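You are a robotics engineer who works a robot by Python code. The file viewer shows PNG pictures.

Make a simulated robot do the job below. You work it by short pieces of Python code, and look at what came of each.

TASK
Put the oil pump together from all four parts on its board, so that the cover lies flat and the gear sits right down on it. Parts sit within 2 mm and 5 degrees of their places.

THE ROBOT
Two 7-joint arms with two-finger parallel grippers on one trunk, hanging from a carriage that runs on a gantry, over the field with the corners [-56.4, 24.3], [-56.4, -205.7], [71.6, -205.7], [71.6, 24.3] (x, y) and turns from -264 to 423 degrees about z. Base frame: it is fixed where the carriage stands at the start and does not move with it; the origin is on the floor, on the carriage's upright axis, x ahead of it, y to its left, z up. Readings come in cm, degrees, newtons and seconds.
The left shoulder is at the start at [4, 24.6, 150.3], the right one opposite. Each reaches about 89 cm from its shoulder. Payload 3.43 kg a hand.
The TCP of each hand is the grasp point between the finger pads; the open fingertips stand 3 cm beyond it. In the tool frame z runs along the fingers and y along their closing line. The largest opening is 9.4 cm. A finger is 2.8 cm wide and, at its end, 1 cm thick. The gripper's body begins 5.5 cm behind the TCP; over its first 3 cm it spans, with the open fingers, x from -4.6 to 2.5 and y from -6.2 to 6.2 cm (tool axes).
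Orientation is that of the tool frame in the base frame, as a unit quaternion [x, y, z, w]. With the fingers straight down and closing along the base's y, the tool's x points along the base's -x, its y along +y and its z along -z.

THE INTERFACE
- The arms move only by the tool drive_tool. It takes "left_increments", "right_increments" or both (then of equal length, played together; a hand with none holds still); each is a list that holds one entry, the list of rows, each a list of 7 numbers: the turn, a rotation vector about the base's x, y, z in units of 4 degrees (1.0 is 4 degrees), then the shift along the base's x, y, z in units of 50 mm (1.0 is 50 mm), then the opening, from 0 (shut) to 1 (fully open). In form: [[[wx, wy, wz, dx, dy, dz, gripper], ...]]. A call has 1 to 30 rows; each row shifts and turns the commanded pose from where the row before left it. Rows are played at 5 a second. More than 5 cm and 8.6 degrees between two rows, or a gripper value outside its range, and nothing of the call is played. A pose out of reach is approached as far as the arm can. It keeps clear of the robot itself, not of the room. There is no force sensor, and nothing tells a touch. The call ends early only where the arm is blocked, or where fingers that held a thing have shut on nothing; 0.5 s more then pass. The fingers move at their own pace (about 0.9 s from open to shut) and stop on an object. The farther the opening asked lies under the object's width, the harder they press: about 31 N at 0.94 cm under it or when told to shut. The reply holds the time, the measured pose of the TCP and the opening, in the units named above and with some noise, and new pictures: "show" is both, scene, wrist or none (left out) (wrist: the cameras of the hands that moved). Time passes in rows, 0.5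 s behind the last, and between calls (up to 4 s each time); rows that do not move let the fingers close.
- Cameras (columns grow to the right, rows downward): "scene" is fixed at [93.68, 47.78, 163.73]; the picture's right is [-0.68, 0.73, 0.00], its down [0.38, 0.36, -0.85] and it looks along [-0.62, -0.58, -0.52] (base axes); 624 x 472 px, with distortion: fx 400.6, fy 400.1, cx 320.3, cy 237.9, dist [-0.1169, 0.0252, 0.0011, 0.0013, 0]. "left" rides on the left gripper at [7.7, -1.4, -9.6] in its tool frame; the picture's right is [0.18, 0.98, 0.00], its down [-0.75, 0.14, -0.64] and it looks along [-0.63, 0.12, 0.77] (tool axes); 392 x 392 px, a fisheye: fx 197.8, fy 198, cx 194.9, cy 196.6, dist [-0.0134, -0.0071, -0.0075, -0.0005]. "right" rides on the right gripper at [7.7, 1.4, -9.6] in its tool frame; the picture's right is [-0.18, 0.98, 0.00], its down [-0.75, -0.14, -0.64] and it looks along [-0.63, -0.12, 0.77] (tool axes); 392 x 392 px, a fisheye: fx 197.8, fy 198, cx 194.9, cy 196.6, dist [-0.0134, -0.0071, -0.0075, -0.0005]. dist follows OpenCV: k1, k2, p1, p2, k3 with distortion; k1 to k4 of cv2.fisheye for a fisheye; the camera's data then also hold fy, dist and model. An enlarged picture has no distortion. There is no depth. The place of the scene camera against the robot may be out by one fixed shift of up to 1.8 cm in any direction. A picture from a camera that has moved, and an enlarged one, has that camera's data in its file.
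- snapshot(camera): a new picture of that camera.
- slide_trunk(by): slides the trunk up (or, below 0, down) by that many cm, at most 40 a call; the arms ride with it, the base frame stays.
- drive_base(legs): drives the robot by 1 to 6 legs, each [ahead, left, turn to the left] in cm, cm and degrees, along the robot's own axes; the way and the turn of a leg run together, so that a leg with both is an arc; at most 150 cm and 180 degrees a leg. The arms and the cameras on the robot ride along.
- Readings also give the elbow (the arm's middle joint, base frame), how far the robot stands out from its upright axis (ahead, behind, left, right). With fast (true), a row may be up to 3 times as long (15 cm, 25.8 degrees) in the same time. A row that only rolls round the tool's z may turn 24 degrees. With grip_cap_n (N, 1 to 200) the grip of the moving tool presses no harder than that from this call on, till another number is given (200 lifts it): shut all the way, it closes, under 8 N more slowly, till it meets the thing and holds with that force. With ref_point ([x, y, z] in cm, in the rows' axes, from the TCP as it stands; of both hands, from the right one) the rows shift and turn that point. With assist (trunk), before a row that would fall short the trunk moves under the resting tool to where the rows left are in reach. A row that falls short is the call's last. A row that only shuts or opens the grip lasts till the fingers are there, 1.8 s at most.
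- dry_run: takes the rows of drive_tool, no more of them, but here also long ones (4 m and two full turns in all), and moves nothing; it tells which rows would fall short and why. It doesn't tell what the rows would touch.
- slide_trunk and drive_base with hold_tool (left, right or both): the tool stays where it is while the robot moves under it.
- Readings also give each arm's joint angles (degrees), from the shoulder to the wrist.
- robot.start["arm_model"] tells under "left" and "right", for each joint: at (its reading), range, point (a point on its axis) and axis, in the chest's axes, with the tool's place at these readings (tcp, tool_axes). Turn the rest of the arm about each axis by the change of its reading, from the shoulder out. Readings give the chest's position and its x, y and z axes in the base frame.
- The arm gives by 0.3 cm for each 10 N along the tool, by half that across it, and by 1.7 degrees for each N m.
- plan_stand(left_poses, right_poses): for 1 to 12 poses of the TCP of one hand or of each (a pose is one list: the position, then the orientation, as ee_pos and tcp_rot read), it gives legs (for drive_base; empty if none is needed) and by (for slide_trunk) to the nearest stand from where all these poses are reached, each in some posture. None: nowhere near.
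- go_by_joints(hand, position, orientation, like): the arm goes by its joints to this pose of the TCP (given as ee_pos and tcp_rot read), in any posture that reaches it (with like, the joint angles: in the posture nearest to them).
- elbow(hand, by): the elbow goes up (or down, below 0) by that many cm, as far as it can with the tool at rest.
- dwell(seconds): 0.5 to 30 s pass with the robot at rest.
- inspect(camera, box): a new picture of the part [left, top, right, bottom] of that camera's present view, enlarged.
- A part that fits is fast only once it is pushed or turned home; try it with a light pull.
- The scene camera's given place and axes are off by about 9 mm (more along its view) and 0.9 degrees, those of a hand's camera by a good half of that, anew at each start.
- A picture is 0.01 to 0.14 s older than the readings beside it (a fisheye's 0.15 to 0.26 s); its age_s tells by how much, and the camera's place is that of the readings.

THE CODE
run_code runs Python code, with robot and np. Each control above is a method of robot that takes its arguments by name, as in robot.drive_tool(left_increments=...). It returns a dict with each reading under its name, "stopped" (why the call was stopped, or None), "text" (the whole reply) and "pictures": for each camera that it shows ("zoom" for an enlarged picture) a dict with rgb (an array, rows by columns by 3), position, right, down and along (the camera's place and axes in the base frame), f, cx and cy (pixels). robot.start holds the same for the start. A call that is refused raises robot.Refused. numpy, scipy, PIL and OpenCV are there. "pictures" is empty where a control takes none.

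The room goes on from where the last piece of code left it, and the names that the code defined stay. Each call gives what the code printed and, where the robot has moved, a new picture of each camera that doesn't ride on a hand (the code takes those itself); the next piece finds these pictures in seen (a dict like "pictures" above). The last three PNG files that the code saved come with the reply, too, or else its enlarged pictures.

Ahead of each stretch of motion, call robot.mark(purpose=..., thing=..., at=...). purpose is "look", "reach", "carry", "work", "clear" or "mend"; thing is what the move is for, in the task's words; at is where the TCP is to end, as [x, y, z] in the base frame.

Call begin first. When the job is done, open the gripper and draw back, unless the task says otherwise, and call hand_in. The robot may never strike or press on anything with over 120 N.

Request:
begin()

```text
The code runs in /workdir/runs/start0.
time_s: 0.0
left_ee_pos: [64.59, 24.69, 119.23]
left_tcp_rot: [0.0, 1.0, 0.0, 0.0]
left_width: 9.44
left_joint angles: [89.9, 18.0, -102.3, 42.8, -81.5, 8.9, 115.5]
left_elbow: [37.32, 32.45, 149.65]
right_ee_pos: [31.97, 2.57, 119.25]
right_tcp_rot: [0.0, 1.0, -0.001, 0.0]
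right_width: 9.39
right_joint angles: [118.8, -5.2, -124.3, 117.5, -45.3, 10.4, -152.1]
right_elbow: [34.48, -19.24, 164.8]
trunk travel left (down, up): [-73.6, 4.5]
robot x, y, heading: [-0.02, -0.16, 0.1]
stands out: [69.7, 9.4, 39.6, 31.0]
chest position: [0.09, 0.07, 150.28]
chest axes: [[1.0, 0.0, 0.0], [0.0, 1.0, 0.0], [0.0, 0.0, 1.0]]
at 0 s; pictures: scene
```

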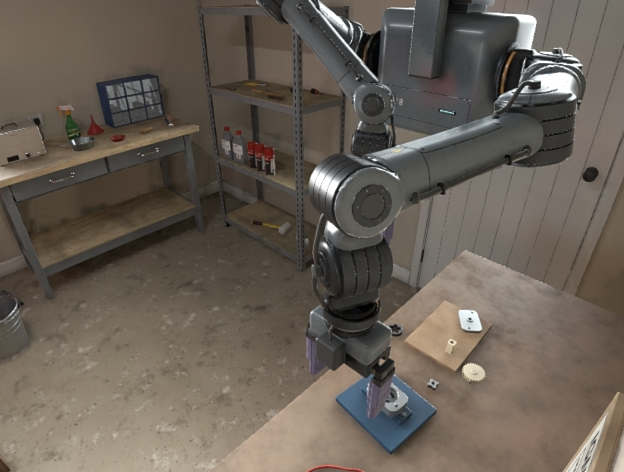

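```python
from PIL import Image
import cv2, json
def save(p,name,scale=1):
    im=Image.fromarray(np.asarray(p['rgb']).astype(np.uint8))
    if scale!=1: im=im.resize((int(im.width*scale),int(im.height*scale)),Image.BICUBIC)
    im.save(name)
print(robot.start.keys())
print(robot.start['arm_model'])
r=robot.inspect(camera='scene',box=[325,285,505,465])
print(r['text'])
print({k:v for k,v in r['pictures']['zoom'].items() if k!='rgb'}, r['pictures']['zoom']['rgb'].shape)
save(r['pictures']['zoom'],'z.png')
for c in ['left','right']:
    r=robot.snapshot(camera=c)
    print(r['text'])
    print({k:v for k,v in r['pictures'][c].items() if k!='rgb'})
    save(r['pictures'][c],c+'.png',2)
```

```text
dict_keys(['stopped', 'text', 'time_s', 'left_ee_pos', 'left_tcp_rot', 'left_width', 'left_joint angles', 'left_elbow', 'right_ee_pos', 'right_tcp_rot', 'right_width', 'right_joint angles', 'right_elbow', 'trunk travel left (down, up)', 'robot x, y, heading', 'stands out', 'chest position', 'chest axes', 'pictures', 'arm_model'])
{'left': {'at': [89.93, 18.0, -102.29, 42.78, -81.5, 8.95, 115.46], 'range': [[-66.0, 170.0], [-23.0, 147.0], [-147.0, 147.0], [2.0, 144.0], [-84.0, 84.0], [-115.0, 115.0], [-172.0, 172.0]], 'point': [[4.0, 17.32, 0.0], [4.0, 24.62, 0.0], [13.67, 27.76, -0.01], [37.17, 32.18, -0.7], [64.05, 23.52, -4.34], [64.57, 24.62, -12.06], [64.58, 24.62, -17.56]], 'axis': [[0.0, -1.0, 0.0], [0.0012, 0.0, 1.0], [-0.9511, -0.309, 0.0011], [-0.0669, 0.2024, -0.977], [-0.4246, -0.8919, -0.1557], [-0.9029, 0.4299, -0.0004], [-0.0004, 0.0001, 1.0]], 'slides': [False, False, False, False, False, False, False], 'tcp': [64.58, 24.62, -31.06], 'tool_axes': [[-1.0, 0.0, -0.0004], [0.0, 1.0, -0.0001], [0.0004, -0.0001, -1.0]]}, 'right': {'at': [118.84, -5.22, -124.29, 117.52,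 -45.33, 10.43, -152.1], 'range': [[-66.0, 170.0], [-23.0, 147.0], [-147.0, 147.0], [2.0, 144.0], [-84.0, 84.0], [-115.0, 115.0], [-172.0, 172.0]], 'point': [[4.0, -17.32, 0.0], [4.0, -24.62, 0.0], [12.87, -23.69, 4.88], [34.2, -18.96, 14.62], [30.68, 1.94, -4.4], [31.93, 2.6, -12.08], [31.93, 2.6, -17.58]], 'axis': [[0.0, -1.0, 0.0], [0.4823, 0.0, -0.876], [0.8724, 0.0909, 0.4803], [-0.4434, 0.5611, 0.699], [0.8688, 0.4608, 0.1812], [-0.4685, 0.8835, -0.0005], [0.0004, -0.0004, -1.0]], 'slides': [False, False, False, False, False, False, False], 'tcp': [31.94, 2.59, -31.08], 'tool_axes': [[-1.0, -0.0007, -0.0004], [-0.0007, 1.0, -0.0004], [0.0004, -0.0004, -1.0]]}}
2.43 times; it has an f, cx and cy of its own
{'position': array([ 93.68,  47.78, 163.73]), 'right': array([-0.6813,  0.732 ,  0.    ]), 'down': array([ 0.3818,  0.3554, -0.8532]), 'along': array([-0.6245, -0.5813, -0.5216]), 'f': 972.6, 'cx': 68.3, 'cy': -114.7, 'age_s': 0.049} (471, 624, 3)
taken
{'position': array([ 56.92,  23.14, 128.79]), 'right': array([-1.841e-01,  9.829e-01,  4.000e-04]), 'down': array([0.7531, 0.1408, 0.6427]), 'along': array([ 0.6316,  0.1187, -0.7662]), 'f': 197.8, 'cx': 194.9, 'cy': 196.6, 'fy': 198.0, 'dist': array([-0.0134, -0.0071, -0.0075, -0.0005]), 'model': 'fisheye', 'age_s': 0.218}
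taken
{'position': array([ 24.42,   4.06, 128.86]), 'right': array([ 1.845e-01,  9.828e-01, -1.000e-04]), 'down': array([ 0.753 , -0.1413,  0.6427]), 'along': array([ 0.6316, -0.1187, -0.7662]), 'f': 197.8, 'cx': 194.9, 'cy': 196.6, 'fy': 198.0, 'dist': array([-0.0134, -0.0071, -0.0075, -0.0005]), 'model': 'fisheye', 'age_s': 0.228}
at 0 s; pictures: z.png, left.png, right.png
```

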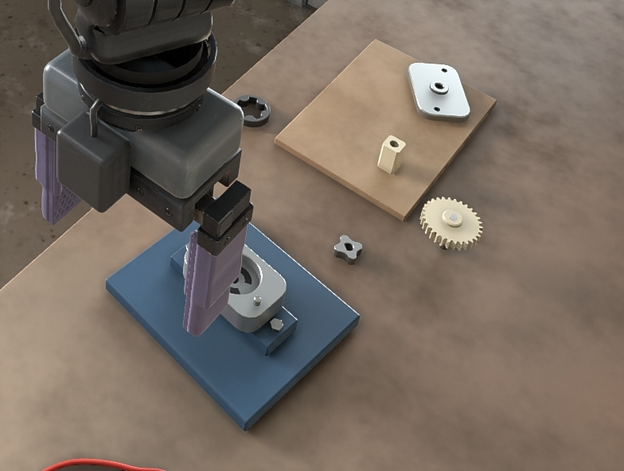

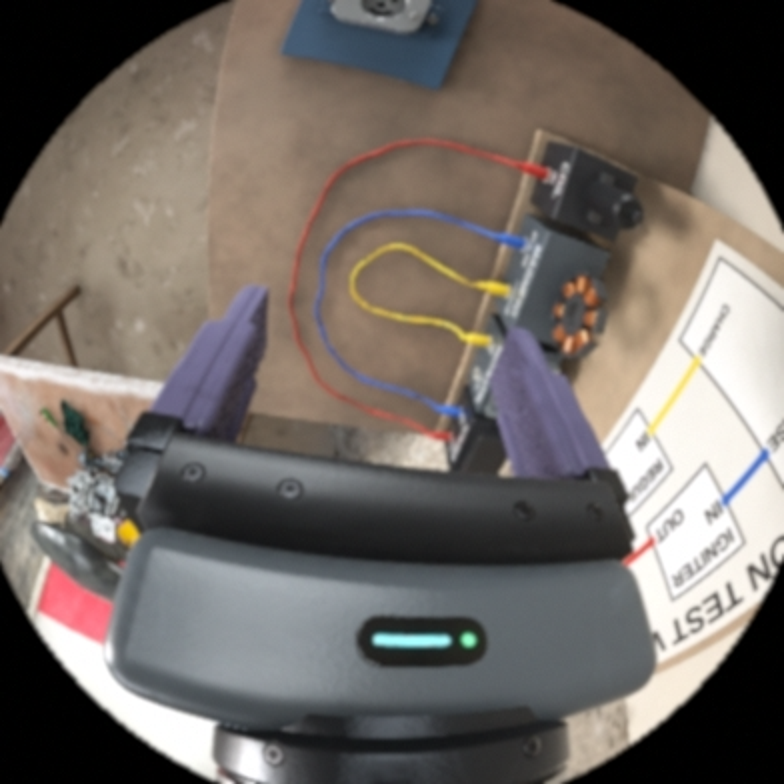

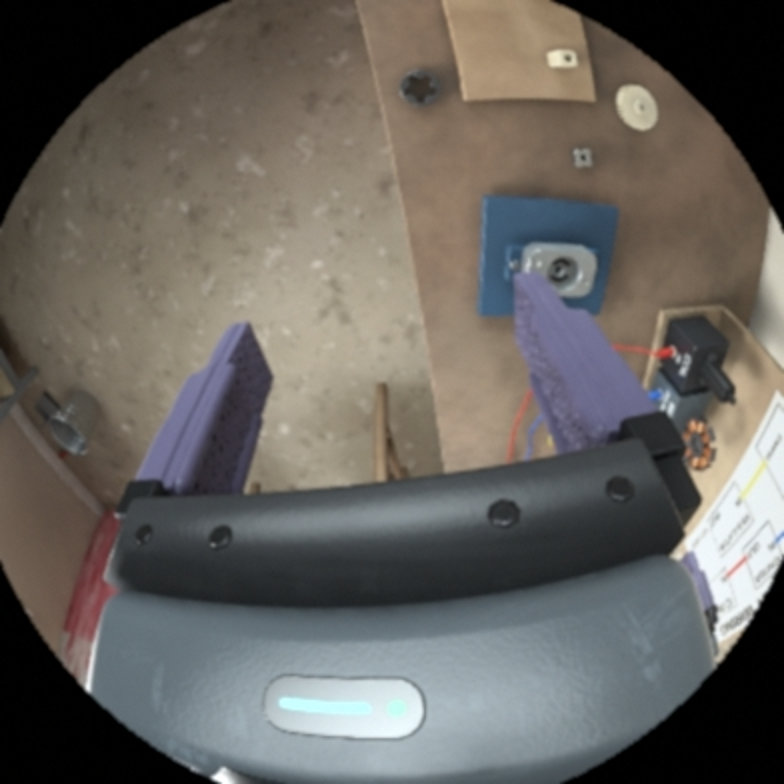

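```python
Z={}
def zoom(cam,cx,cy,w,name=None,h=None):
    if h is None: h = w*472/624 if cam=='scene' else w
    r=robot.inspect(camera=cam,box=[int(cx-w/2),int(cy-h/2),int(cx+w/2),int(cy+h/2)])
    p=r['pictures']['zoom']
    if name:
        Z[name]=p; save(p,name+'.png')
    print(name,r['text'],p['rgb'].shape,p['f'],p['cx'],p['cy'])
    return p
zoom('scene',455,372,80,'s_gear');
zoom('scene',455,330,80,'s_board');
zoom('scene',392,402,80,'s_house');
```

```text
s_gear 7.11 times; it has an f, cx and cy of its own (471, 624, 3) 2848.6 -674.9 -743.7
s_board 7.32 times; it has an f, cx and cy of its own (471, 624, 3) 2930.4 -696.1 -451.0
s_house 7.11 times; it has an f, cx and cy of its own (471, 624, 3) 2848.6 -212.6 -959.6
at 0 s; pictures: s_gear.png, s_board.png, s_house.png
```

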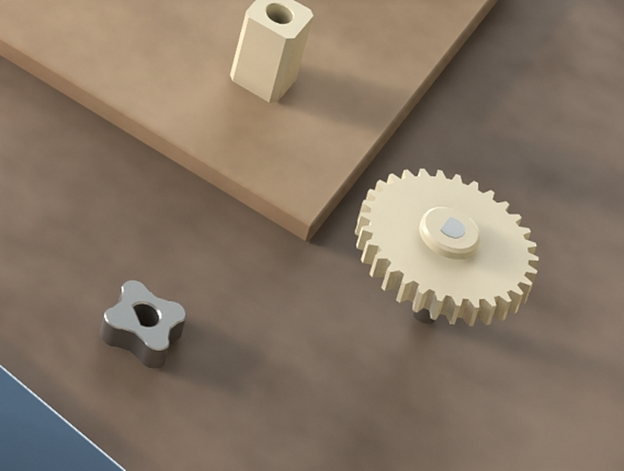

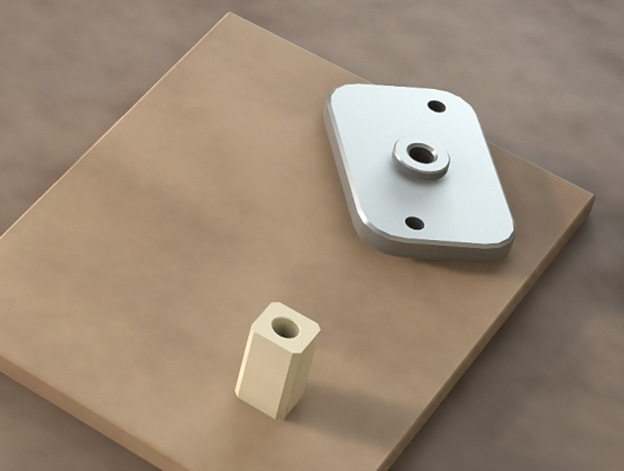

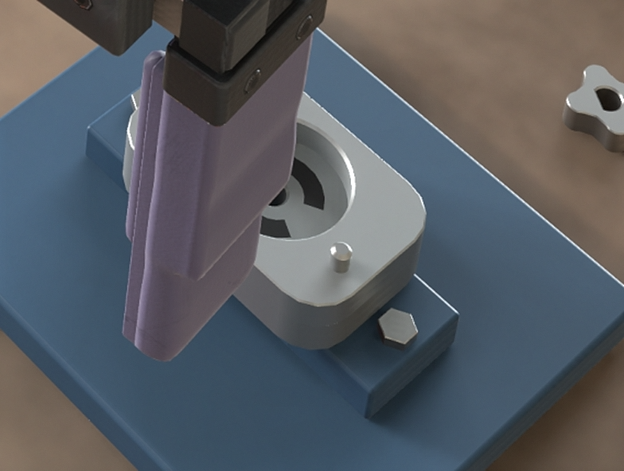

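```python
zoom('right',278,134,64,'r_house');
zoom('right',302,58,70,'r_gear');
zoom('scene',398,332,60,'s_ring');
```

```text
r_house 4.21 times; it has an f, cx and cy of its own (392, 392, 3) 833.2 -222.4 514.4
r_gear 1.15 times; it has an f, cx and cy of its own (392, 392, 3) 228.3 -97.8 489.4
s_ring 10.10 times; it has an f, cx and cy of its own (471, 624, 3) 4046.8 -483.2 -722.8
at 0 s; pictures: r_house.png, r_gear.png, s_ring.png
```

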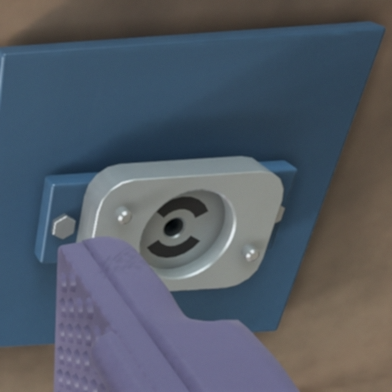

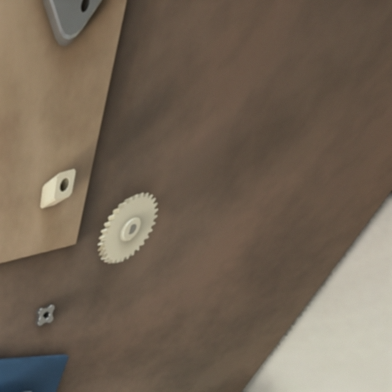

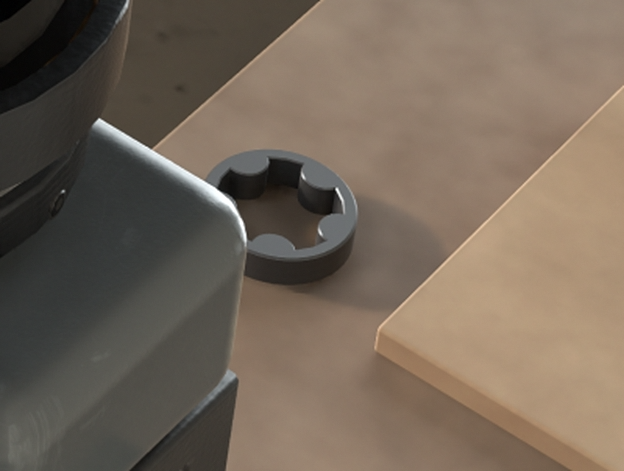

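```python
from scipy.spatial.transform import Rotation as R
from scipy.optimize import least_squares
np.set_printoptions(precision=3,suppress=True,linewidth=150)
def axes(p): 
    M=np.array([p['right'],p['down'],p['along']]).T
    u,s,vt=np.linalg.svd(M); return u@vt
def ray(p,u,v):
    K=np.array([[p['f'],0,p['cx']],[0,p.get('fy',p['f']),p['cy']],[0,0,1.]])
    pt=np.array([[[u,v]]],float)
    if 'dist' in p and p.get('model')=='fisheye':
        x=cv2.fisheye.undistortPoints(pt,K,np.array(p['dist'],float))[0,0]
    elif 'dist' in p and np.any(p['dist']):
        x=cv2.undistortPoints(pt,K,np.array(p['dist'],float))[0,0]
    else: x=np.array([(u-K[0,2])/K[0,0],(v-K[1,2])/K[1,1]])
    d=axes(p)@np.array([x[0],x[1],1.]); return np.array(p['position'],float),d/np.linalg.norm(d)
def proj(p,X):
    X=np.atleast_2d(np.array(X,float)); c=(X-np.array(p['position']))@axes(p)
    K=np.array([[p['f'],0,p['cx']],[0,p.get('fy',p['f']),p['cy']],[0,0,1.]])
    if 'dist' in p and p.get('model')=='fisheye':
        return cv2.fisheye.projectPoints(c[None],np.zeros(3),np.zeros(3),K,np.array(p['dist'],float))[0][0]
    if 'dist' in p and np.any(p['dist']):
        return cv2.projectPoints(c,np.zeros(3),np.zeros(3),K,np.array(p['dist'],float))[0][:,0]
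    return np.c_[c[:,0]/c[:,2]*K[0,0]+K[0,2],c[:,1]/c[:,2]*K[1,1]+K[1,2]]
def onz(p,u,v,z):
    o,d=ray(p,u,v); return o+d*(z-o[2])/d[2]
def tri(*obs):
    A=np.zeros((3,3));b=np.zeros(3);rs=[]
    for p,u,v in obs:
        o,d=ray(p,u,v);M=np.eye(3)-np.outer(d,d);A+=M;b+=M@o;rs.append((o,M))
    X=np.linalg.solve(A,b); return X,[round(float(np.linalg.norm(M@(X-o))),3) for o,M in rs]
print({k:v for k,v in Z['r_gear'].items() if k!='rgb'})
print('gear top',tri((Z['s_gear'],452,227),(Z['r_gear'],132,229)))
print('inner',tri((Z['s_gear'],146,314),(Z['r_gear'],46,314)))
print('post',tri((Z['s_gear'],279,13),(Z['r_gear'],64,185)))
print('board corner',tri((Z['s_gear'],309,226),(Z['r_gear'],77,244)))
print('pin',tri((Z['s_house'],341,249),(Z['r_house'],253,254)))
zoom('right',318,54,30,'r_gear2');
zoom('right',210,44,30,'r_ring');
zoom('left',191,12,70,'l_house',h=24);
```

```text
{'position': array([ 24.42,   4.06, 128.86]), 'right': array([ 0.184,  0.983, -0.   ]), 'down': array([ 0.753, -0.141,  0.643]), 'along': array([ 0.632, -0.119, -0.766]), 'f': 228.3, 'cx': -97.8, 'cy': 489.4, 'age_s': 0.228}
gear top (array([23.202, 31.914, 88.607]), [0.161, 0.161])
inner (array([30.192, 25.327, 85.172]), [0.173, 0.173])
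post (array([18.26 , 23.333, 88.404]), [0.202, 0.202])
board corner (array([23.258, 27.667, 85.264]), [0.109, 0.109])
pin (array([44.339, 23.651, 90.253]), [0.204, 0.204])
r_gear2 3.25 times; it has an f, cx and cy of its own (392, 392, 3) 643.5 -467.5 961.5
r_ring 5.90 times; it has an f, cx and cy of its own (392, 392, 3) 1167.5 71.4 1377.7
l_house 3.29 times; it has an f, cx and cy of its own (392, 392, 3) 649.9 218.9 1148.6
at 0 s; pictures: r_gear2.png, r_ring.png, l_house.png
```

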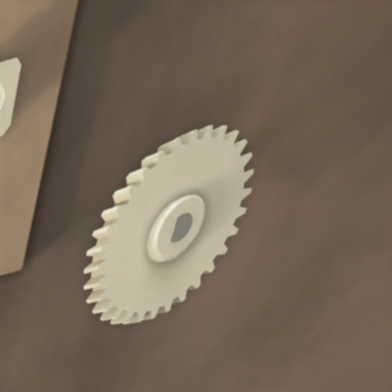

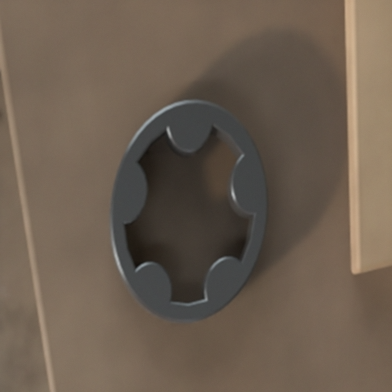

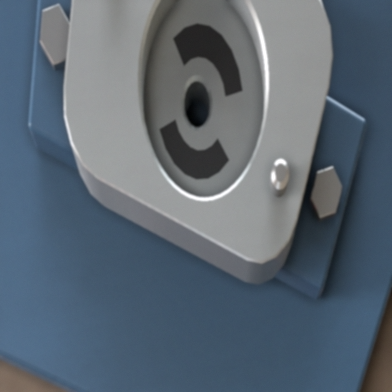

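```python
zoom('left',118,165,66,'l_f1');
zoom('left',265,185,66,'l_f2');
zoom('scene',345,380,104,'s_fing');
```

```text
l_f1 4.63 times; it has an f, cx and cy of its own (392, 392, 3) 915.4 598.5 367.9
l_f2 4.96 times; it has an f, cx and cy of its own (392, 392, 3) 981.4 -187.0 261.9
s_fing 5.66 times; it has an f, cx and cy of its own (471, 624, 3) 2268.7 168.6 -583.4
at 0 s; pictures: l_f1.png, l_f2.png, s_fing.png
```

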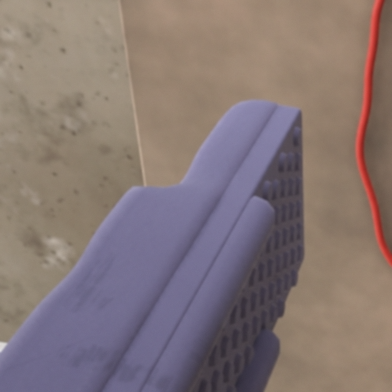

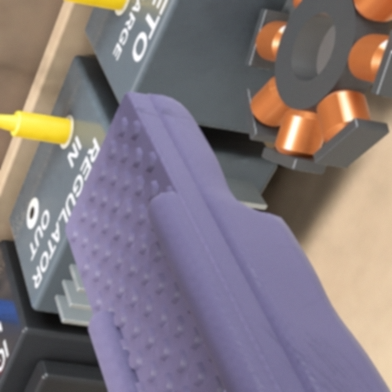

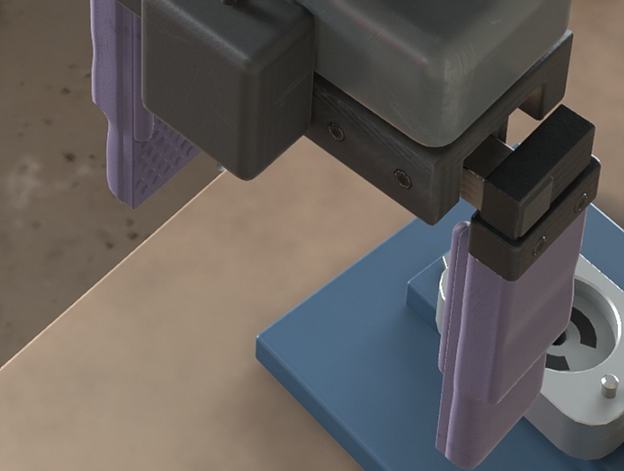

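```python
zoom('scene',473,374,40,'s_gear2');
zoom('scene',432,384,28,'s_inner');
zoom('scene',470,321,44,'s_cover');
```

```text
s_gear2 13.76 times; it has an f, cx and cy of its own (471, 624, 3) 5512.4 -1852.4 -1688.1
s_inner 13.76 times; it has an f, cx and cy of its own (471, 624, 3) 5512.4 -1260.8 -1817.3
s_cover 13.33 times; it has an f, cx and cy of its own (471, 624, 3) 5338.1 -1725.3 -890.4
at 0 s; pictures: s_gear2.png, s_inner.png, s_cover.png
```

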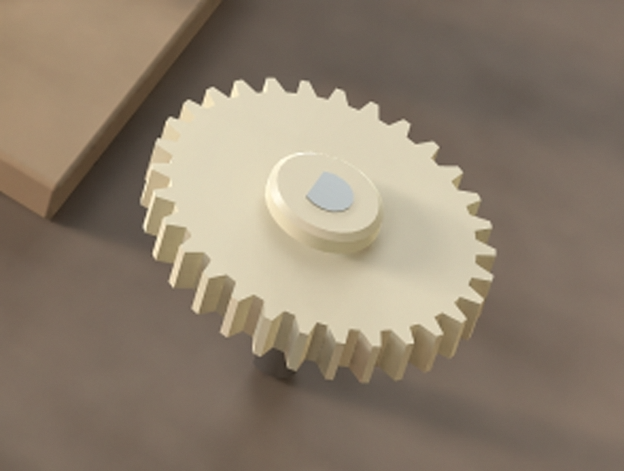

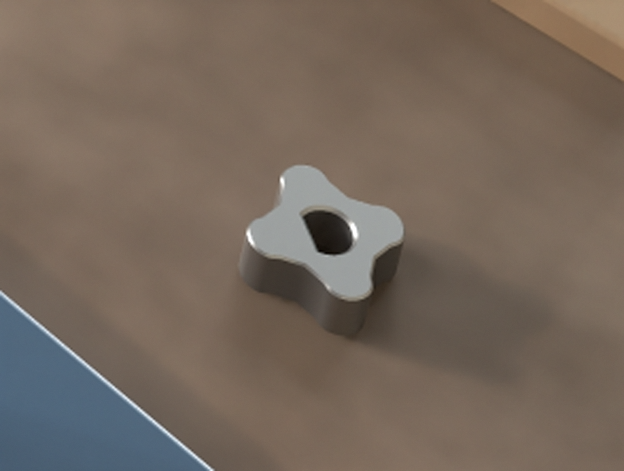

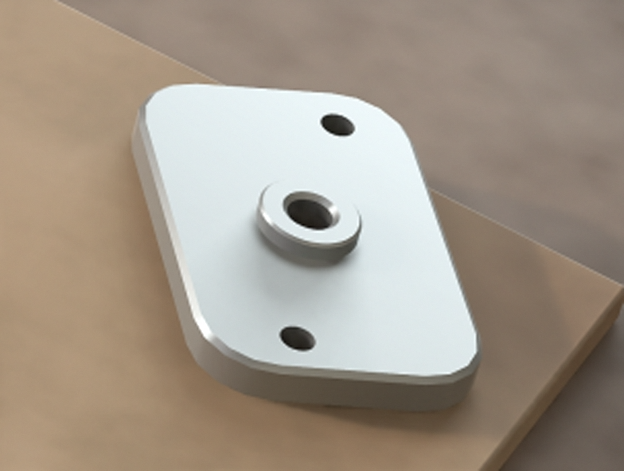

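```python
def ortho(p,cx,cy,z,half,n=600,grid=True):
    # top view: columns = +y, rows = +x (as the hand cameras see it)
    s=np.linspace(-half,half,n)
    Y,X=np.meshgrid(cy+s,cx+s)
    uv=proj(p,np.c_[X.ravel(),Y.ravel(),np.full(n*n,z)]).reshape(n,n,2).astype(np.float32)
    im=cv2.remap(np.ascontiguousarray(p['rgb']).astype(np.uint8),uv[...,0],uv[...,1],cv2.INTER_CUBIC)
    if grid:
        k=(n-1)/(2*half)
        for x in range(int(np.ceil(cx-half)),int(np.floor(cx+half))+1):
            r=int(round((x-cx+half)*k)); cv2.putText(im,str(x),(0,r+4),0,0.4,(255,255,0),1)
            for y in range(int(np.ceil(cy-half)),int(np.floor(cy+half))+1):
                c=int(round((y-cy+half)*k)); cv2.drawMarker(im,(c,r),(255,255,0),0,4,1)
        for y in range(int(np.ceil(cy-half)),int(np.floor(cy+half))+1):
            c=int(round((y-cy+half)*k)); cv2.putText(im,str(y),(c-8,12),0,0.4,(255,255,0),1)
    return im
def sv(ims,name):
    if isinstance(ims,list):
        if isinstance(ims[0],list): ims=np.vstack([np.hstack(r) for r in ims])
        else: ims=np.hstack(ims)
    Image.fromarray(ims).save(name)
print('ring',tri((Z['s_ring'],281,205),(Z['r_ring'],189,210)))
print('house hole',tri((Z['l_house'],197,104),(Z['r_house'],173,227),(Z['s_house'],272,194)))
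print('pin',tri((Z['l_house'],281,175),(Z['r_house'],253,254)),tri((Z['l_house'],281,175),(Z['s_house'],341,249)))
print(onz(Z['s_cover'],311,211,86.5))
sv([[ortho(Z['s_gear2'],23.2,31.9,88.2,4,450),ortho(Z['r_gear2'],23.2,31.9,88.2,4,450),ortho(Z['s_inner'],30.2,25.3,85.2,2.5,450)],
    [ortho(Z['s_cover'],5.5,20.5,86.1,6,450),ortho(Z['r_ring'],22,8.5,85.2,3,450),ortho(Z['r_house'],43,20.5,89.5,6,450)]],'o.png')
```

```text
ring (array([21.084,  8.042, 85.316]), [0.269, 0.269])
house hole (array([43.392, 20.32 , 88.352]), [0.721, 0.122, 0.635])
pin (array([45.011, 23.503, 89.483]), [0.387, 0.387]) (array([45.258, 23.648, 91.081]), [0.637, 0.637])
[ 4.494 22.458 86.5  ]
at 0 s; pictures: o.png
```

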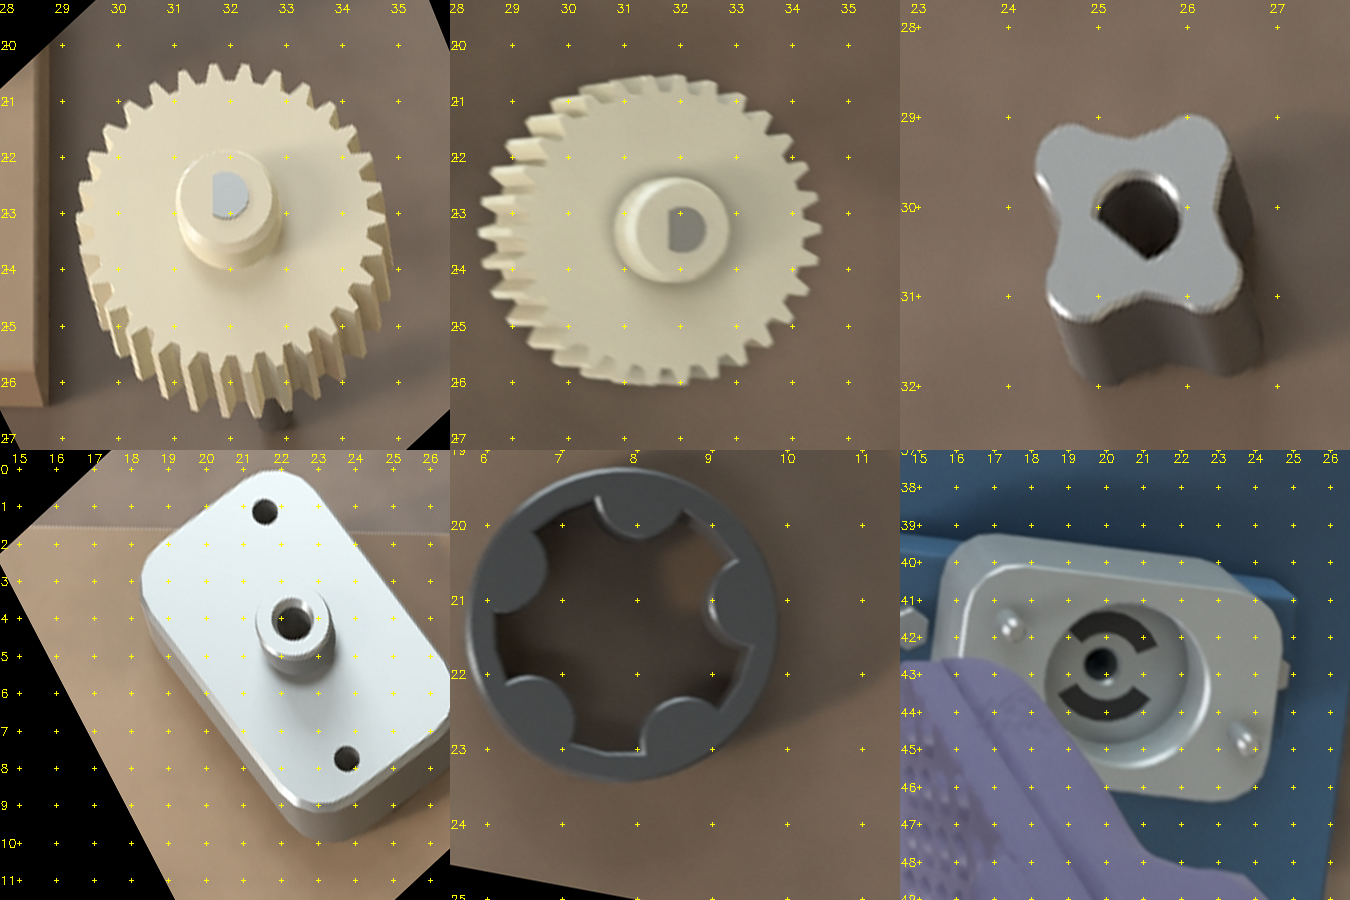

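```python
R0=R.from_quat([0,1,0,0])
def Ryaw(a): return R.from_euler('z',a,degrees=True)*R0
def dry(wps,p0=None,y0=0):
    p=np.array(robot.start['left_ee_pos'] if p0 is None else p0,float);y=y0;rows=[]
    for w in wps:
        q=np.array(w[:3],float); rows.append([0,0,(w[3]-y)/4,*((q-p)/5),1.0]);p=q;y=w[3]
    r=robot.dry_run(left_increments=[[list(map(float,x)) for x in rows]]); print(r['text']); return r
seq=[(46,19,102,0),(21,8,96,0),(21,8,87.6,0),(21,8,96,0),(43,20.5,97,0),(43,20.5,92.5,0),(43,20.5,97,0),(30.2,25.3,96,4),(30.2,25.3,87.6,4),(30.2,25.3,96,4),(43,20.5,97,0),(43,20.5,92.5,0),(43,20.5,98,0),
 (4.5,22.5,97,37),(4.5,22.5,88.3,37),(4.5,22.5,97,37),(43,20.5,97,82),(43,20.5,92.7,82),(43,20.5,97,82),(23.2,31.9,97,20),(23.2,31.9,89.5,20),(23.2,31.9,99,20),(43,20.5,99,20),(43,20.5,93.5,20)]
r=dry(seq); print(r.keys())
```

```text
left hand would fall short: row 2, 3, 4, 5, 17, 18, 19, 20 (row 2: the arm would meet the other arm; short by 12.7 cm and 0.0 degrees; another posture of the arm reaches the last pose; with assist the robot looks for a place from which the rows are in reach)
dict_keys(['stopped', 'text', 'left hand would fall short', 'pictures'])
at 0 s; pictures: scene
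```

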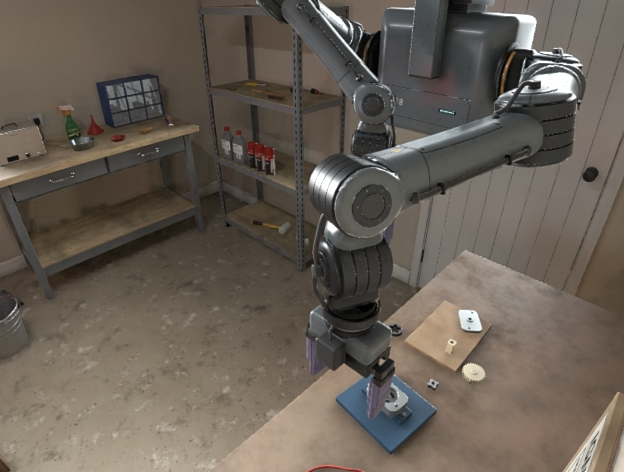

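```python
def dry2(wps,rw):
    p=np.array(robot.start['left_ee_pos'],float);y=0;rows=[]
    for w in wps:
        q=np.array(w[:3],float); rows.append([0,0,(w[3]-y)/4,*((q-p)/5),1.0]);p=q;y=w[3]
    rr=[[0,0,rw[3]/4,*((np.array(rw[:3])-robot.start['right_ee_pos'])/5),1.0]]+[[0,0,0,0,0,0,1.0]]*(len(rows)-1)
    r=robot.dry_run(left_increments=[[list(map(float,x)) for x in rows]],right_increments=[[list(map(float,x)) for x in rr]]); print(rw,r['text']); return r
seq2=seq[:13]+[(4.5,22.5,97,-53),(4.5,22.5,88.3,-53),(4.5,22.5,97,-53),(43,20.5,97,-8),(43,20.5,92.7,-8),(43,20.5,97,-8)]+seq[19:]
for rw in [(38,-8,119,20),(40,-6,114,20),(44,-4,112,20),(32,-12,119,20)]:
    dry2(seq2,rw)
    # where the housing would be in the right camera
    Rt=Ryaw(rw[3]).as_matrix()
    pc=dict(position=np.array(rw[:3])+Rt@[7.7,1.4,-9.6],right=Rt@[-0.18,0.98,0],down=Rt@[-0.75,-0.14,-0.64],along=Rt@[-0.63,-0.12,0.77],f=197.8,fy=198,cx=194.9,cy=196.6,dist=[-0.0134,-0.0071,-0.0075,-0.0005],model='fisheye')
    print('  housing px x2',2*proj(pc,[43,20.5,89.5]),np.linalg.norm(pc['position']-[43,20.5,89.5]))
for y in [40,50,60,70]:
    dry([(46,19,102,0),(43,20.5,92.7,0),(43,20.5,92.7,y)])
```

```text
(38, -8, 119, 20) right hand would fall short: row 1, 2, 3, 4, 5, 6, 7, 8, 9, 10, 11, 12, 13, 14, 15, 16, 17, 18, 19, 20, 21, 22, 23, 24 (row 1: joint 3, 7 at its end (1 is at the shoulder); short by 2.6 cm and 4.0 degrees; another posture of the arm reaches the last pose; with assist the robot looks for a place from which the rows are in reach)
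  housing px x2 [[615.895 296.614]] 50.78956372695078
(40, -6, 114, 20) right hand would fall short: row 1, 2, 3, 4, 5, 6, 7, 8, 9, 10, 11, 12, 13, 14, 15, 16, 17, 18, 19, 20, 21, 22, 23, 24 (row 1: joint 3, 7 at its end (1 is at the shoulder); short by 3.3 cm and 5.0 degrees; another posture of the arm reaches the last pose; with assist the robot looks for a place from which the rows are in reach)
  housing px x2 [[629.49  297.677]] 45.292935390777394
(44, -4, 112, 20) right hand would fall short: row 1, 2, 3, 4, 5, 6, 7, 8, 9, 10, 11, 12, 13, 14, 15, 16, 17, 18, 19, 20, 21, 22, 23, 24 (row 1: joint 3, 7 at its end (1 is at the shoulder); short by 4.9 cm and 6.0 degrees; another posture of the arm reaches the last pose; with assist the robot looks for a place from which the rows are in reach)
  housing px x2 [[639.341 267.924]] 41.73802059908264
(32, -12, 119, 20) right hand would fall short: row 1, 2, 3, 4, 5, 6, 7, 8, 9, 10, 11, 12, 13, 14, 15, 16, 17, 18, 19, 20, 21, 22, 23, 24 (row 1: joint 3, 7 at its end (1 is at the shoulder); short by 2.6 cm and 4.0 degrees; another posture of the arm reaches the last pose; with assist the robot looks for a place from which the rows are in reach)
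  housing px x2 [[620.165 342.789]] 54.97906150179851
every row is in reach
every row is in reach
every row is in reach
every row is in reach
at 0 s; pictures: scene
```

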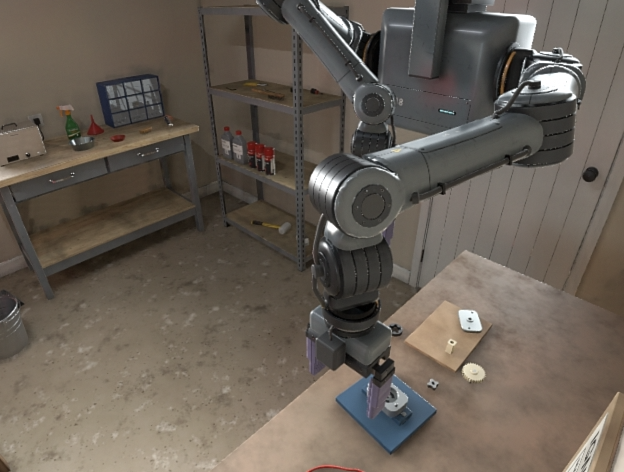

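```python
for rw in [(44,-4,112,0),(46,-6,110,0),(48,-4,108,0),(46,-4,110,-5)]:
    dry2(seq2,rw)
    Rt=Ryaw(rw[3]).as_matrix()
    pc=dict(position=np.array(rw[:3])+Rt@[7.7,1.4,-9.6],right=Rt@[-0.18,0.98,0],down=Rt@[-0.75,-0.14,-0.64],along=Rt@[-0.63,-0.12,0.77],f=197.8,fy=198,cx=194.9,cy=196.6,dist=[-0.0134,-0.0071,-0.0075,-0.0005],model='fisheye')
    print('  housing px x2',2*proj(pc,[43,20.5,89.5]),np.linalg.norm(pc['position']-[43,20.5,89.5]))
```

```text
(44, -4, 112, 0) every row is in reach
  housing px x2 [[653.545 186.541]] 40.11122037535133
(46, -6, 110, 0) right hand would fall short: row 1, 2, 3, 4, 5, 6, 7, 8, 9, 10, 11, 12, 13, 14, 15, 16, 17, 18, 19, 20, 21, 22, 23, 24 (row 1: joint 3, 7 at its end (1 is at the shoulder); short by 0.8 cm and 0.0 degrees; another posture of the arm reaches the last pose; with assist the robot looks for a place from which the rows are in reach)
  housing px x2 [[681.612 173.071]] 39.47290209751495
(48, -4, 108, 0) right hand would fall short: row 1, 2, 3, 4, 5, 6, 7, 8, 9, 10, 11, 12, 13, 14, 15, 16, 17, 18, 19, 20, 21, 22, 23, 24 (row 1: joint 3, 7 at its end (1 is at the shoulder); short by 1.7 cm and 0.0 degrees; another posture of the arm reaches the last pose; with assist the robot looks for a place from which the rows are in reach)
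  housing px x2 [[678.689 154.044]] 36.47615659578185
(46, -4, 110, -5) every row is in reach
  housing px x2 [[662.393 148.053]] 37.81527594979913
at 0 s; pictures: scene
```

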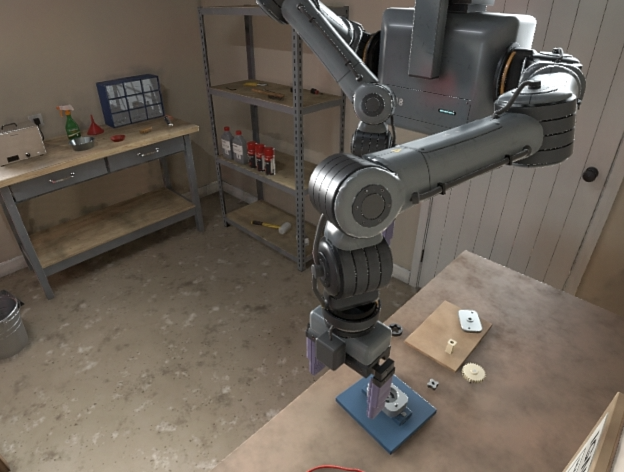

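```python
S=dict(p=np.array(robot.start['left_ee_pos'],float),R=R.from_quat(robot.start['left_tcp_rot']),g=1.0,r=robot.start)
def yaw_of(Rt): return (Rt*R0.inv()).as_euler('zyx',degrees=True)
def report(r):
    print('stopped',r['stopped'],'| pos',np.array(r['left_ee_pos']),'cmd',S['p'],'| ypr',yaw_of(R.from_quat(r['left_tcp_rot'])),'| w',r['left_width'],'| j',r['left_joint angles'],'| chest',r['chest position'],'t',r['time_s'])
def path(wps,v=15,w=30,g=None,n=None,blend=2.0):
    # wps: list of (x,y,z,yaw) or (pos,Rotation); returns rows on a smoothed path with eased speed
    P=[S['p']];Q=[np.zeros(3)]
    for x in wps:
        if len(x)==2: P.append(np.array(x[0],float)); Rt=x[1]
        else: P.append(np.array(x[:3],float)); Rt=Ryaw(x[3])
        Q.append((Rt*S['R'].inv()).as_rotvec(degrees=True))
    P=np.array(P);Q=np.array(Q)
    T=np.r_[0,np.cumsum(np.maximum(np.maximum(np.linalg.norm(np.diff(P,axis=0),axis=1)/v,np.linalg.norm(np.diff(Q,axis=0),axis=1)/w),1e-4))]
    if n is None: n=int(np.clip(np.ceil(T[-1]*5*1.2)+1,2,30))
    A=np.c_[P,Q]
    def at(t):
        for i in range(1,len(T)-1):
            b=min(blend/v,(T[i]-T[i-1])/2,(T[i+1]-T[i])/2)
            if abs(t-T[i])<b:
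                a0=np.array([np.interp(T[i]-b,T,A[:,k]) for k in range(6)]);a1=np.array([np.interp(T[i]+b,T,A[:,k]) for k in range(6)])
                s=(t-T[i]+b)/(2*b); return (1-s)**2*a0+2*s*(1-s)*A[i]+s*s*a1
        return np.array([np.interp(t,T,A[:,k]) for k in range(6)])
    u=(np.arange(n)+.5)/n; sp=np.minimum(1,np.minimum(u,1-u)/0.22); ts=np.r_[0,np.cumsum(sp)]/sp.sum()*T[-1]
    X=np.array([at(t) for t in ts]); rows=[]
    g1=S['g'] if g is None else g
    for i in range(n):
        dr=(R.from_rotvec(X[i+1,3:],degrees=True)*R.from_rotvec(X[i,3:],degrees=True).inv()).as_rotvec(degrees=True)
        rows.append([float(c) for c in [*(dr/4),*((X[i+1,:3]-X[i,:3])/5),g1]])
    return rows,P[-1],R.from_rotvec(Q[-1],degrees=True)*S['R'],g1
def go(wps,v=15,w=30,g=None,n=None,blend=2.0,check=True,right=None,**kw):
    rows,p,Rt,g1=path(wps,v,w,g,n,blend)
    a=dict(left_increments=[rows])
    if right is not None:
        m=len(rows);u=(np.arange(m)+.5)/m; sp=np.minimum(1,np.minimum(u,1-u)/0.22); sp/=sp.sum()
        a['right_increments']=[[[0,0,0,*map(float,np.array(right)*s/5),1.0] for s in sp]]
    if check:
        d=robot.dry_run(**a)
        if 'every row' not in d['text']: print('NOT MOVED',d['text']); return None
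    r=robot.drive_tool(**a,**kw)
    S.update(p=p,R=Rt,g=g1,r=r); report(r)
    if r['stopped']: print(r['text'])
    return r
def grip(g,**kw):
    r=robot.drive_tool(left_increments=[[[0,0,0,0,0,0,float(g)]]],**kw); S.update(g=g,r=r); report(r); return r
def look(X,rad,name,cam='left',minbox=0):
    p=robot.snapshot(camera=cam)['pictures'][cam]
    X=np.array(X,float)
    a=np.linspace(0,2*np.pi,16,endpoint=False)
    uv=proj(p,X+rad*np.c_[np.cos(a),np.sin(a),0*a]); lo=uv.min(0);hi=uv.max(0)
    c=(lo+hi)/2; h=np.maximum((hi-lo)/2,minbox/2)
    H,W=p['rgb'].shape[:2]
    box=[int(max(0,c[0]-h[0])),int(max(0,c[1]-h[1])),int(min(W,c[0]+h[0]+1)),int(min(H,c[1]+h[1]+1))]
    r=robot.inspect(camera=cam,box=box); z=dict(r['pictures']['zoom'])
    z['tcp']=np.array(S['r']['left_ee_pos']);z['q']=np.array(S['r']['left_tcp_rot']);z['cmd']=S['p'].copy();z['Rc']=S['R'];z['w']=S['r']['left_width'];z['cam']=cam
    Z[name]=z; print(name,box,r['text'][:10])
    return z
for k in ['l_house','l_f1','l_f2']:
    Z[k]=dict(Z[k]); Z[k].update(tcp=S['p'].copy(),q=np.array(robot.start['left_tcp_rot']),cmd=S['p'].copy(),Rc=S['R'],w=9.44,cam='left')
look([45,20.5,89.5],5,'l0_house')
robot.mark(purpose='reach',thing='outer rotor',at=[21.1,8.0,87.7])
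r=go([(45,19,103,0)],right=np.array([44,-4,112])-robot.start['right_ee_pos'],show='wrist')
print(r['text'])
save(r['pictures']['left'],'left.png',2)
look([43,20.5,89.5],5,'l1_house');look([43,20.5,89.5],2.6,'l1_pocket')
look([30.2,25.3,85.2],2,'l1_inner')
sv([Z[k]['rgb'] for k in ['l1_house','l1_pocket','l1_inner']],'o.png')
```

```text
l0_house [165, 0, 220, 26] 4.18 times
stopped None | pos [ 44.84  18.84 102.84] cmd [ 45.  19. 103.] | ypr [ 0.    -0.115 -0.   ] | w 9.44 | j [76.8, 34.2, -109.2, 93.4, -63.9, -12.5, 148.2] | chest [0.01, 0.16, 150.23] t 2.9
time_s: 2.9
left_ee_pos: [44.84, 18.84, 102.84]
left_tcp_rot: [0.0, 1.0, 0.0, 0.001]
left_width: 9.44
left_joint angles: [76.8, 34.2, -109.2, 93.4, -63.9, -12.5, 148.2]
left_elbow: [32.64, 41.05, 142.4]
right_ee_pos: [43.9, -3.99, 111.95]
right_tcp_rot: [-0.001, 1.0, -0.001, 0.0]
right_width: 9.39
right_joint angles: [110.8, -0.9, -141.0, 100.3, -36.8, 12.6, -172.5]
right_elbow: [36.51, -22.08, 160.06]
left joints allow a turn about the tool's z of: [330.0, -30.0]
right joints allow a turn about the tool's z of: [360.0, 0.0]
trunk travel left (down, up): [-73.6, 4.5]
robot x, y, heading: [-0.02, -0.16, 0.1]
stands out: [52.5, 9.4, 49.1, 31.5]
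chest position: [0.01, 0.16, 150.23]
chest axes: [[1.0, 0.0, 0.0], [0.0, 1.0, 0.0], [0.0, 0.0, 1.0]]
l1_house [168, 70, 252, 147] 3.78 times
l1_pocket [188, 89, 233, 130] 7.39 times
l1_inner [249, 16, 277, 42] 4.12 times
at 3 s; pictures: scene, left.png, o.png
```

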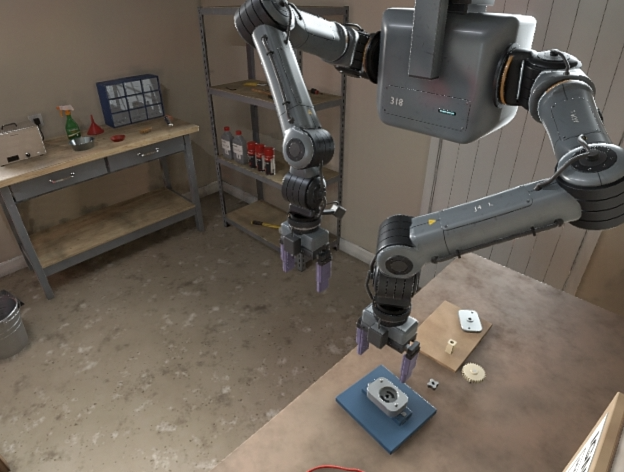

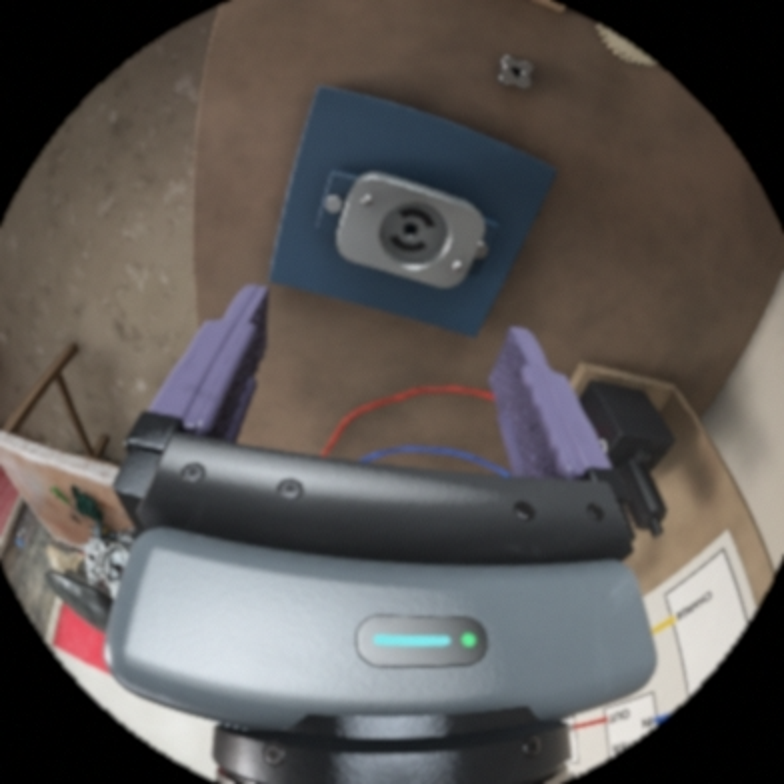

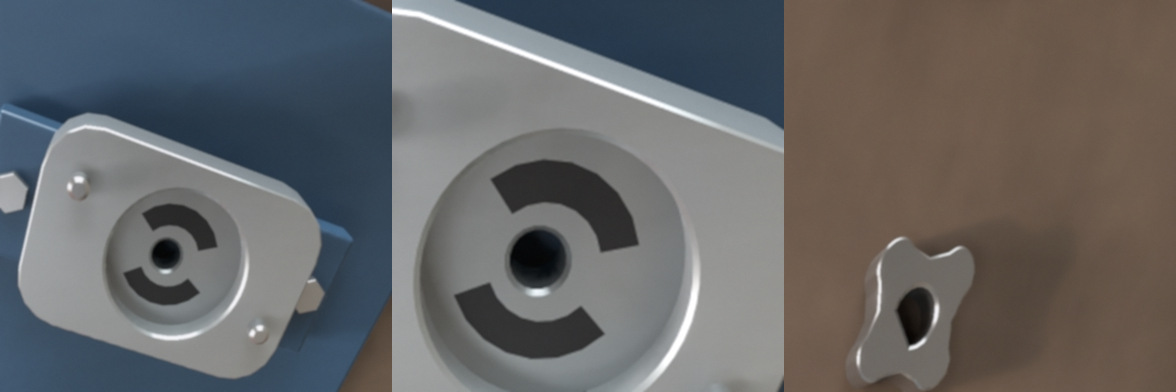

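```python
for i in range(5):
    r=robot.snapshot(camera='left');p=r['pictures']['left']; print(list(r.keys()),p['position'],[list(map(float,p[k])) for k in ['right','along']])
for k in ['l1_house','l1_pocket','l1_inner','l0_house','l_house']: print(k,Z[k]['position'],Z[k]['tcp'])
look([43.8,19.8,89.5],5,'l1_house');look([43.8,20,89.3],2.7,'l1_pocket')
look([31,24.8,85.2],1.8,'l1_inner')
look([43,20.5,89.5],5,'s1_house',cam='scene');look([43,20.5,89.5],5,'r1_house',cam='right')
look([45,19,101],7,'s1_fing',cam='scene')
sv([cv2.resize(Z[k]['rgb'],None,fx=2,fy=2,interpolation=cv2.INTER_CUBIC) for k in ['l1_pocket','r1_house']],'o.png')
sv([Z[k]['rgb'] for k in ['s1_house','s1_fing']],'o2.png')
sv([cv2.resize(Z[k]['rgb'],None,fx=2,fy=2,interpolation=cv2.INTER_CUBIC) for k in ['l1_house','l0_house']],'o3.png')
```

```text
['stopped', 'text', 'taken', 'pictures'] [ 37.29  17.55 112.62] [[-0.1842, 0.9829, -0.0005], [0.632, 0.1181, -0.7659]]
['stopped', 'text', 'taken', 'pictures'] [ 37.29  17.55 112.62] [[-0.1842, 0.9829, -0.0005], [0.632, 0.1181, -0.7659]]
['stopped', 'text', 'taken', 'pictures'] [ 37.29  17.55 112.62] [[-0.1842, 0.9829, -0.0005], [0.632, 0.1181, -0.7659]]
['stopped', 'text', 'taken', 'pictures'] [ 37.29  17.55 112.62] [[-0.1842, 0.9829, -0.0005], [0.632, 0.1181, -0.7659]]
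['stopped', 'text', 'taken', 'pictures'] [ 37.29  17.55 112.62] [[-0.1842, 0.9829, -0.0005], [0.632, 0.1181, -0.7659]]
l1_house [ 37.29  17.55 112.62] [ 44.84  18.84 102.84]
l1_pocket [ 37.29  17.55 112.62] [ 44.84  18.84 102.84]
l1_inner [ 37.29  17.55 112.62] [ 44.84  18.84 102.84]
l0_house [ 56.92  23.14 128.79] [ 64.59  24.69 119.23]
l_house [ 56.92  23.14 128.79] [ 64.59  24.69 119.23]
l1_house [161, 75, 245, 152] 3.94 times
l1_pocket [182, 94, 228, 136] 7.39 times
l1_inner [245, 21, 272, 45] 4.94 times
s1_house [364, 375, 410, 414] 11.24 time
r1_house [304, 67, 345, 118] 3.18 times
s1_fing [345, 335, 415, 389] 8.31 times
at 3 s; pictures: o.png, o2.png, o3.png
```

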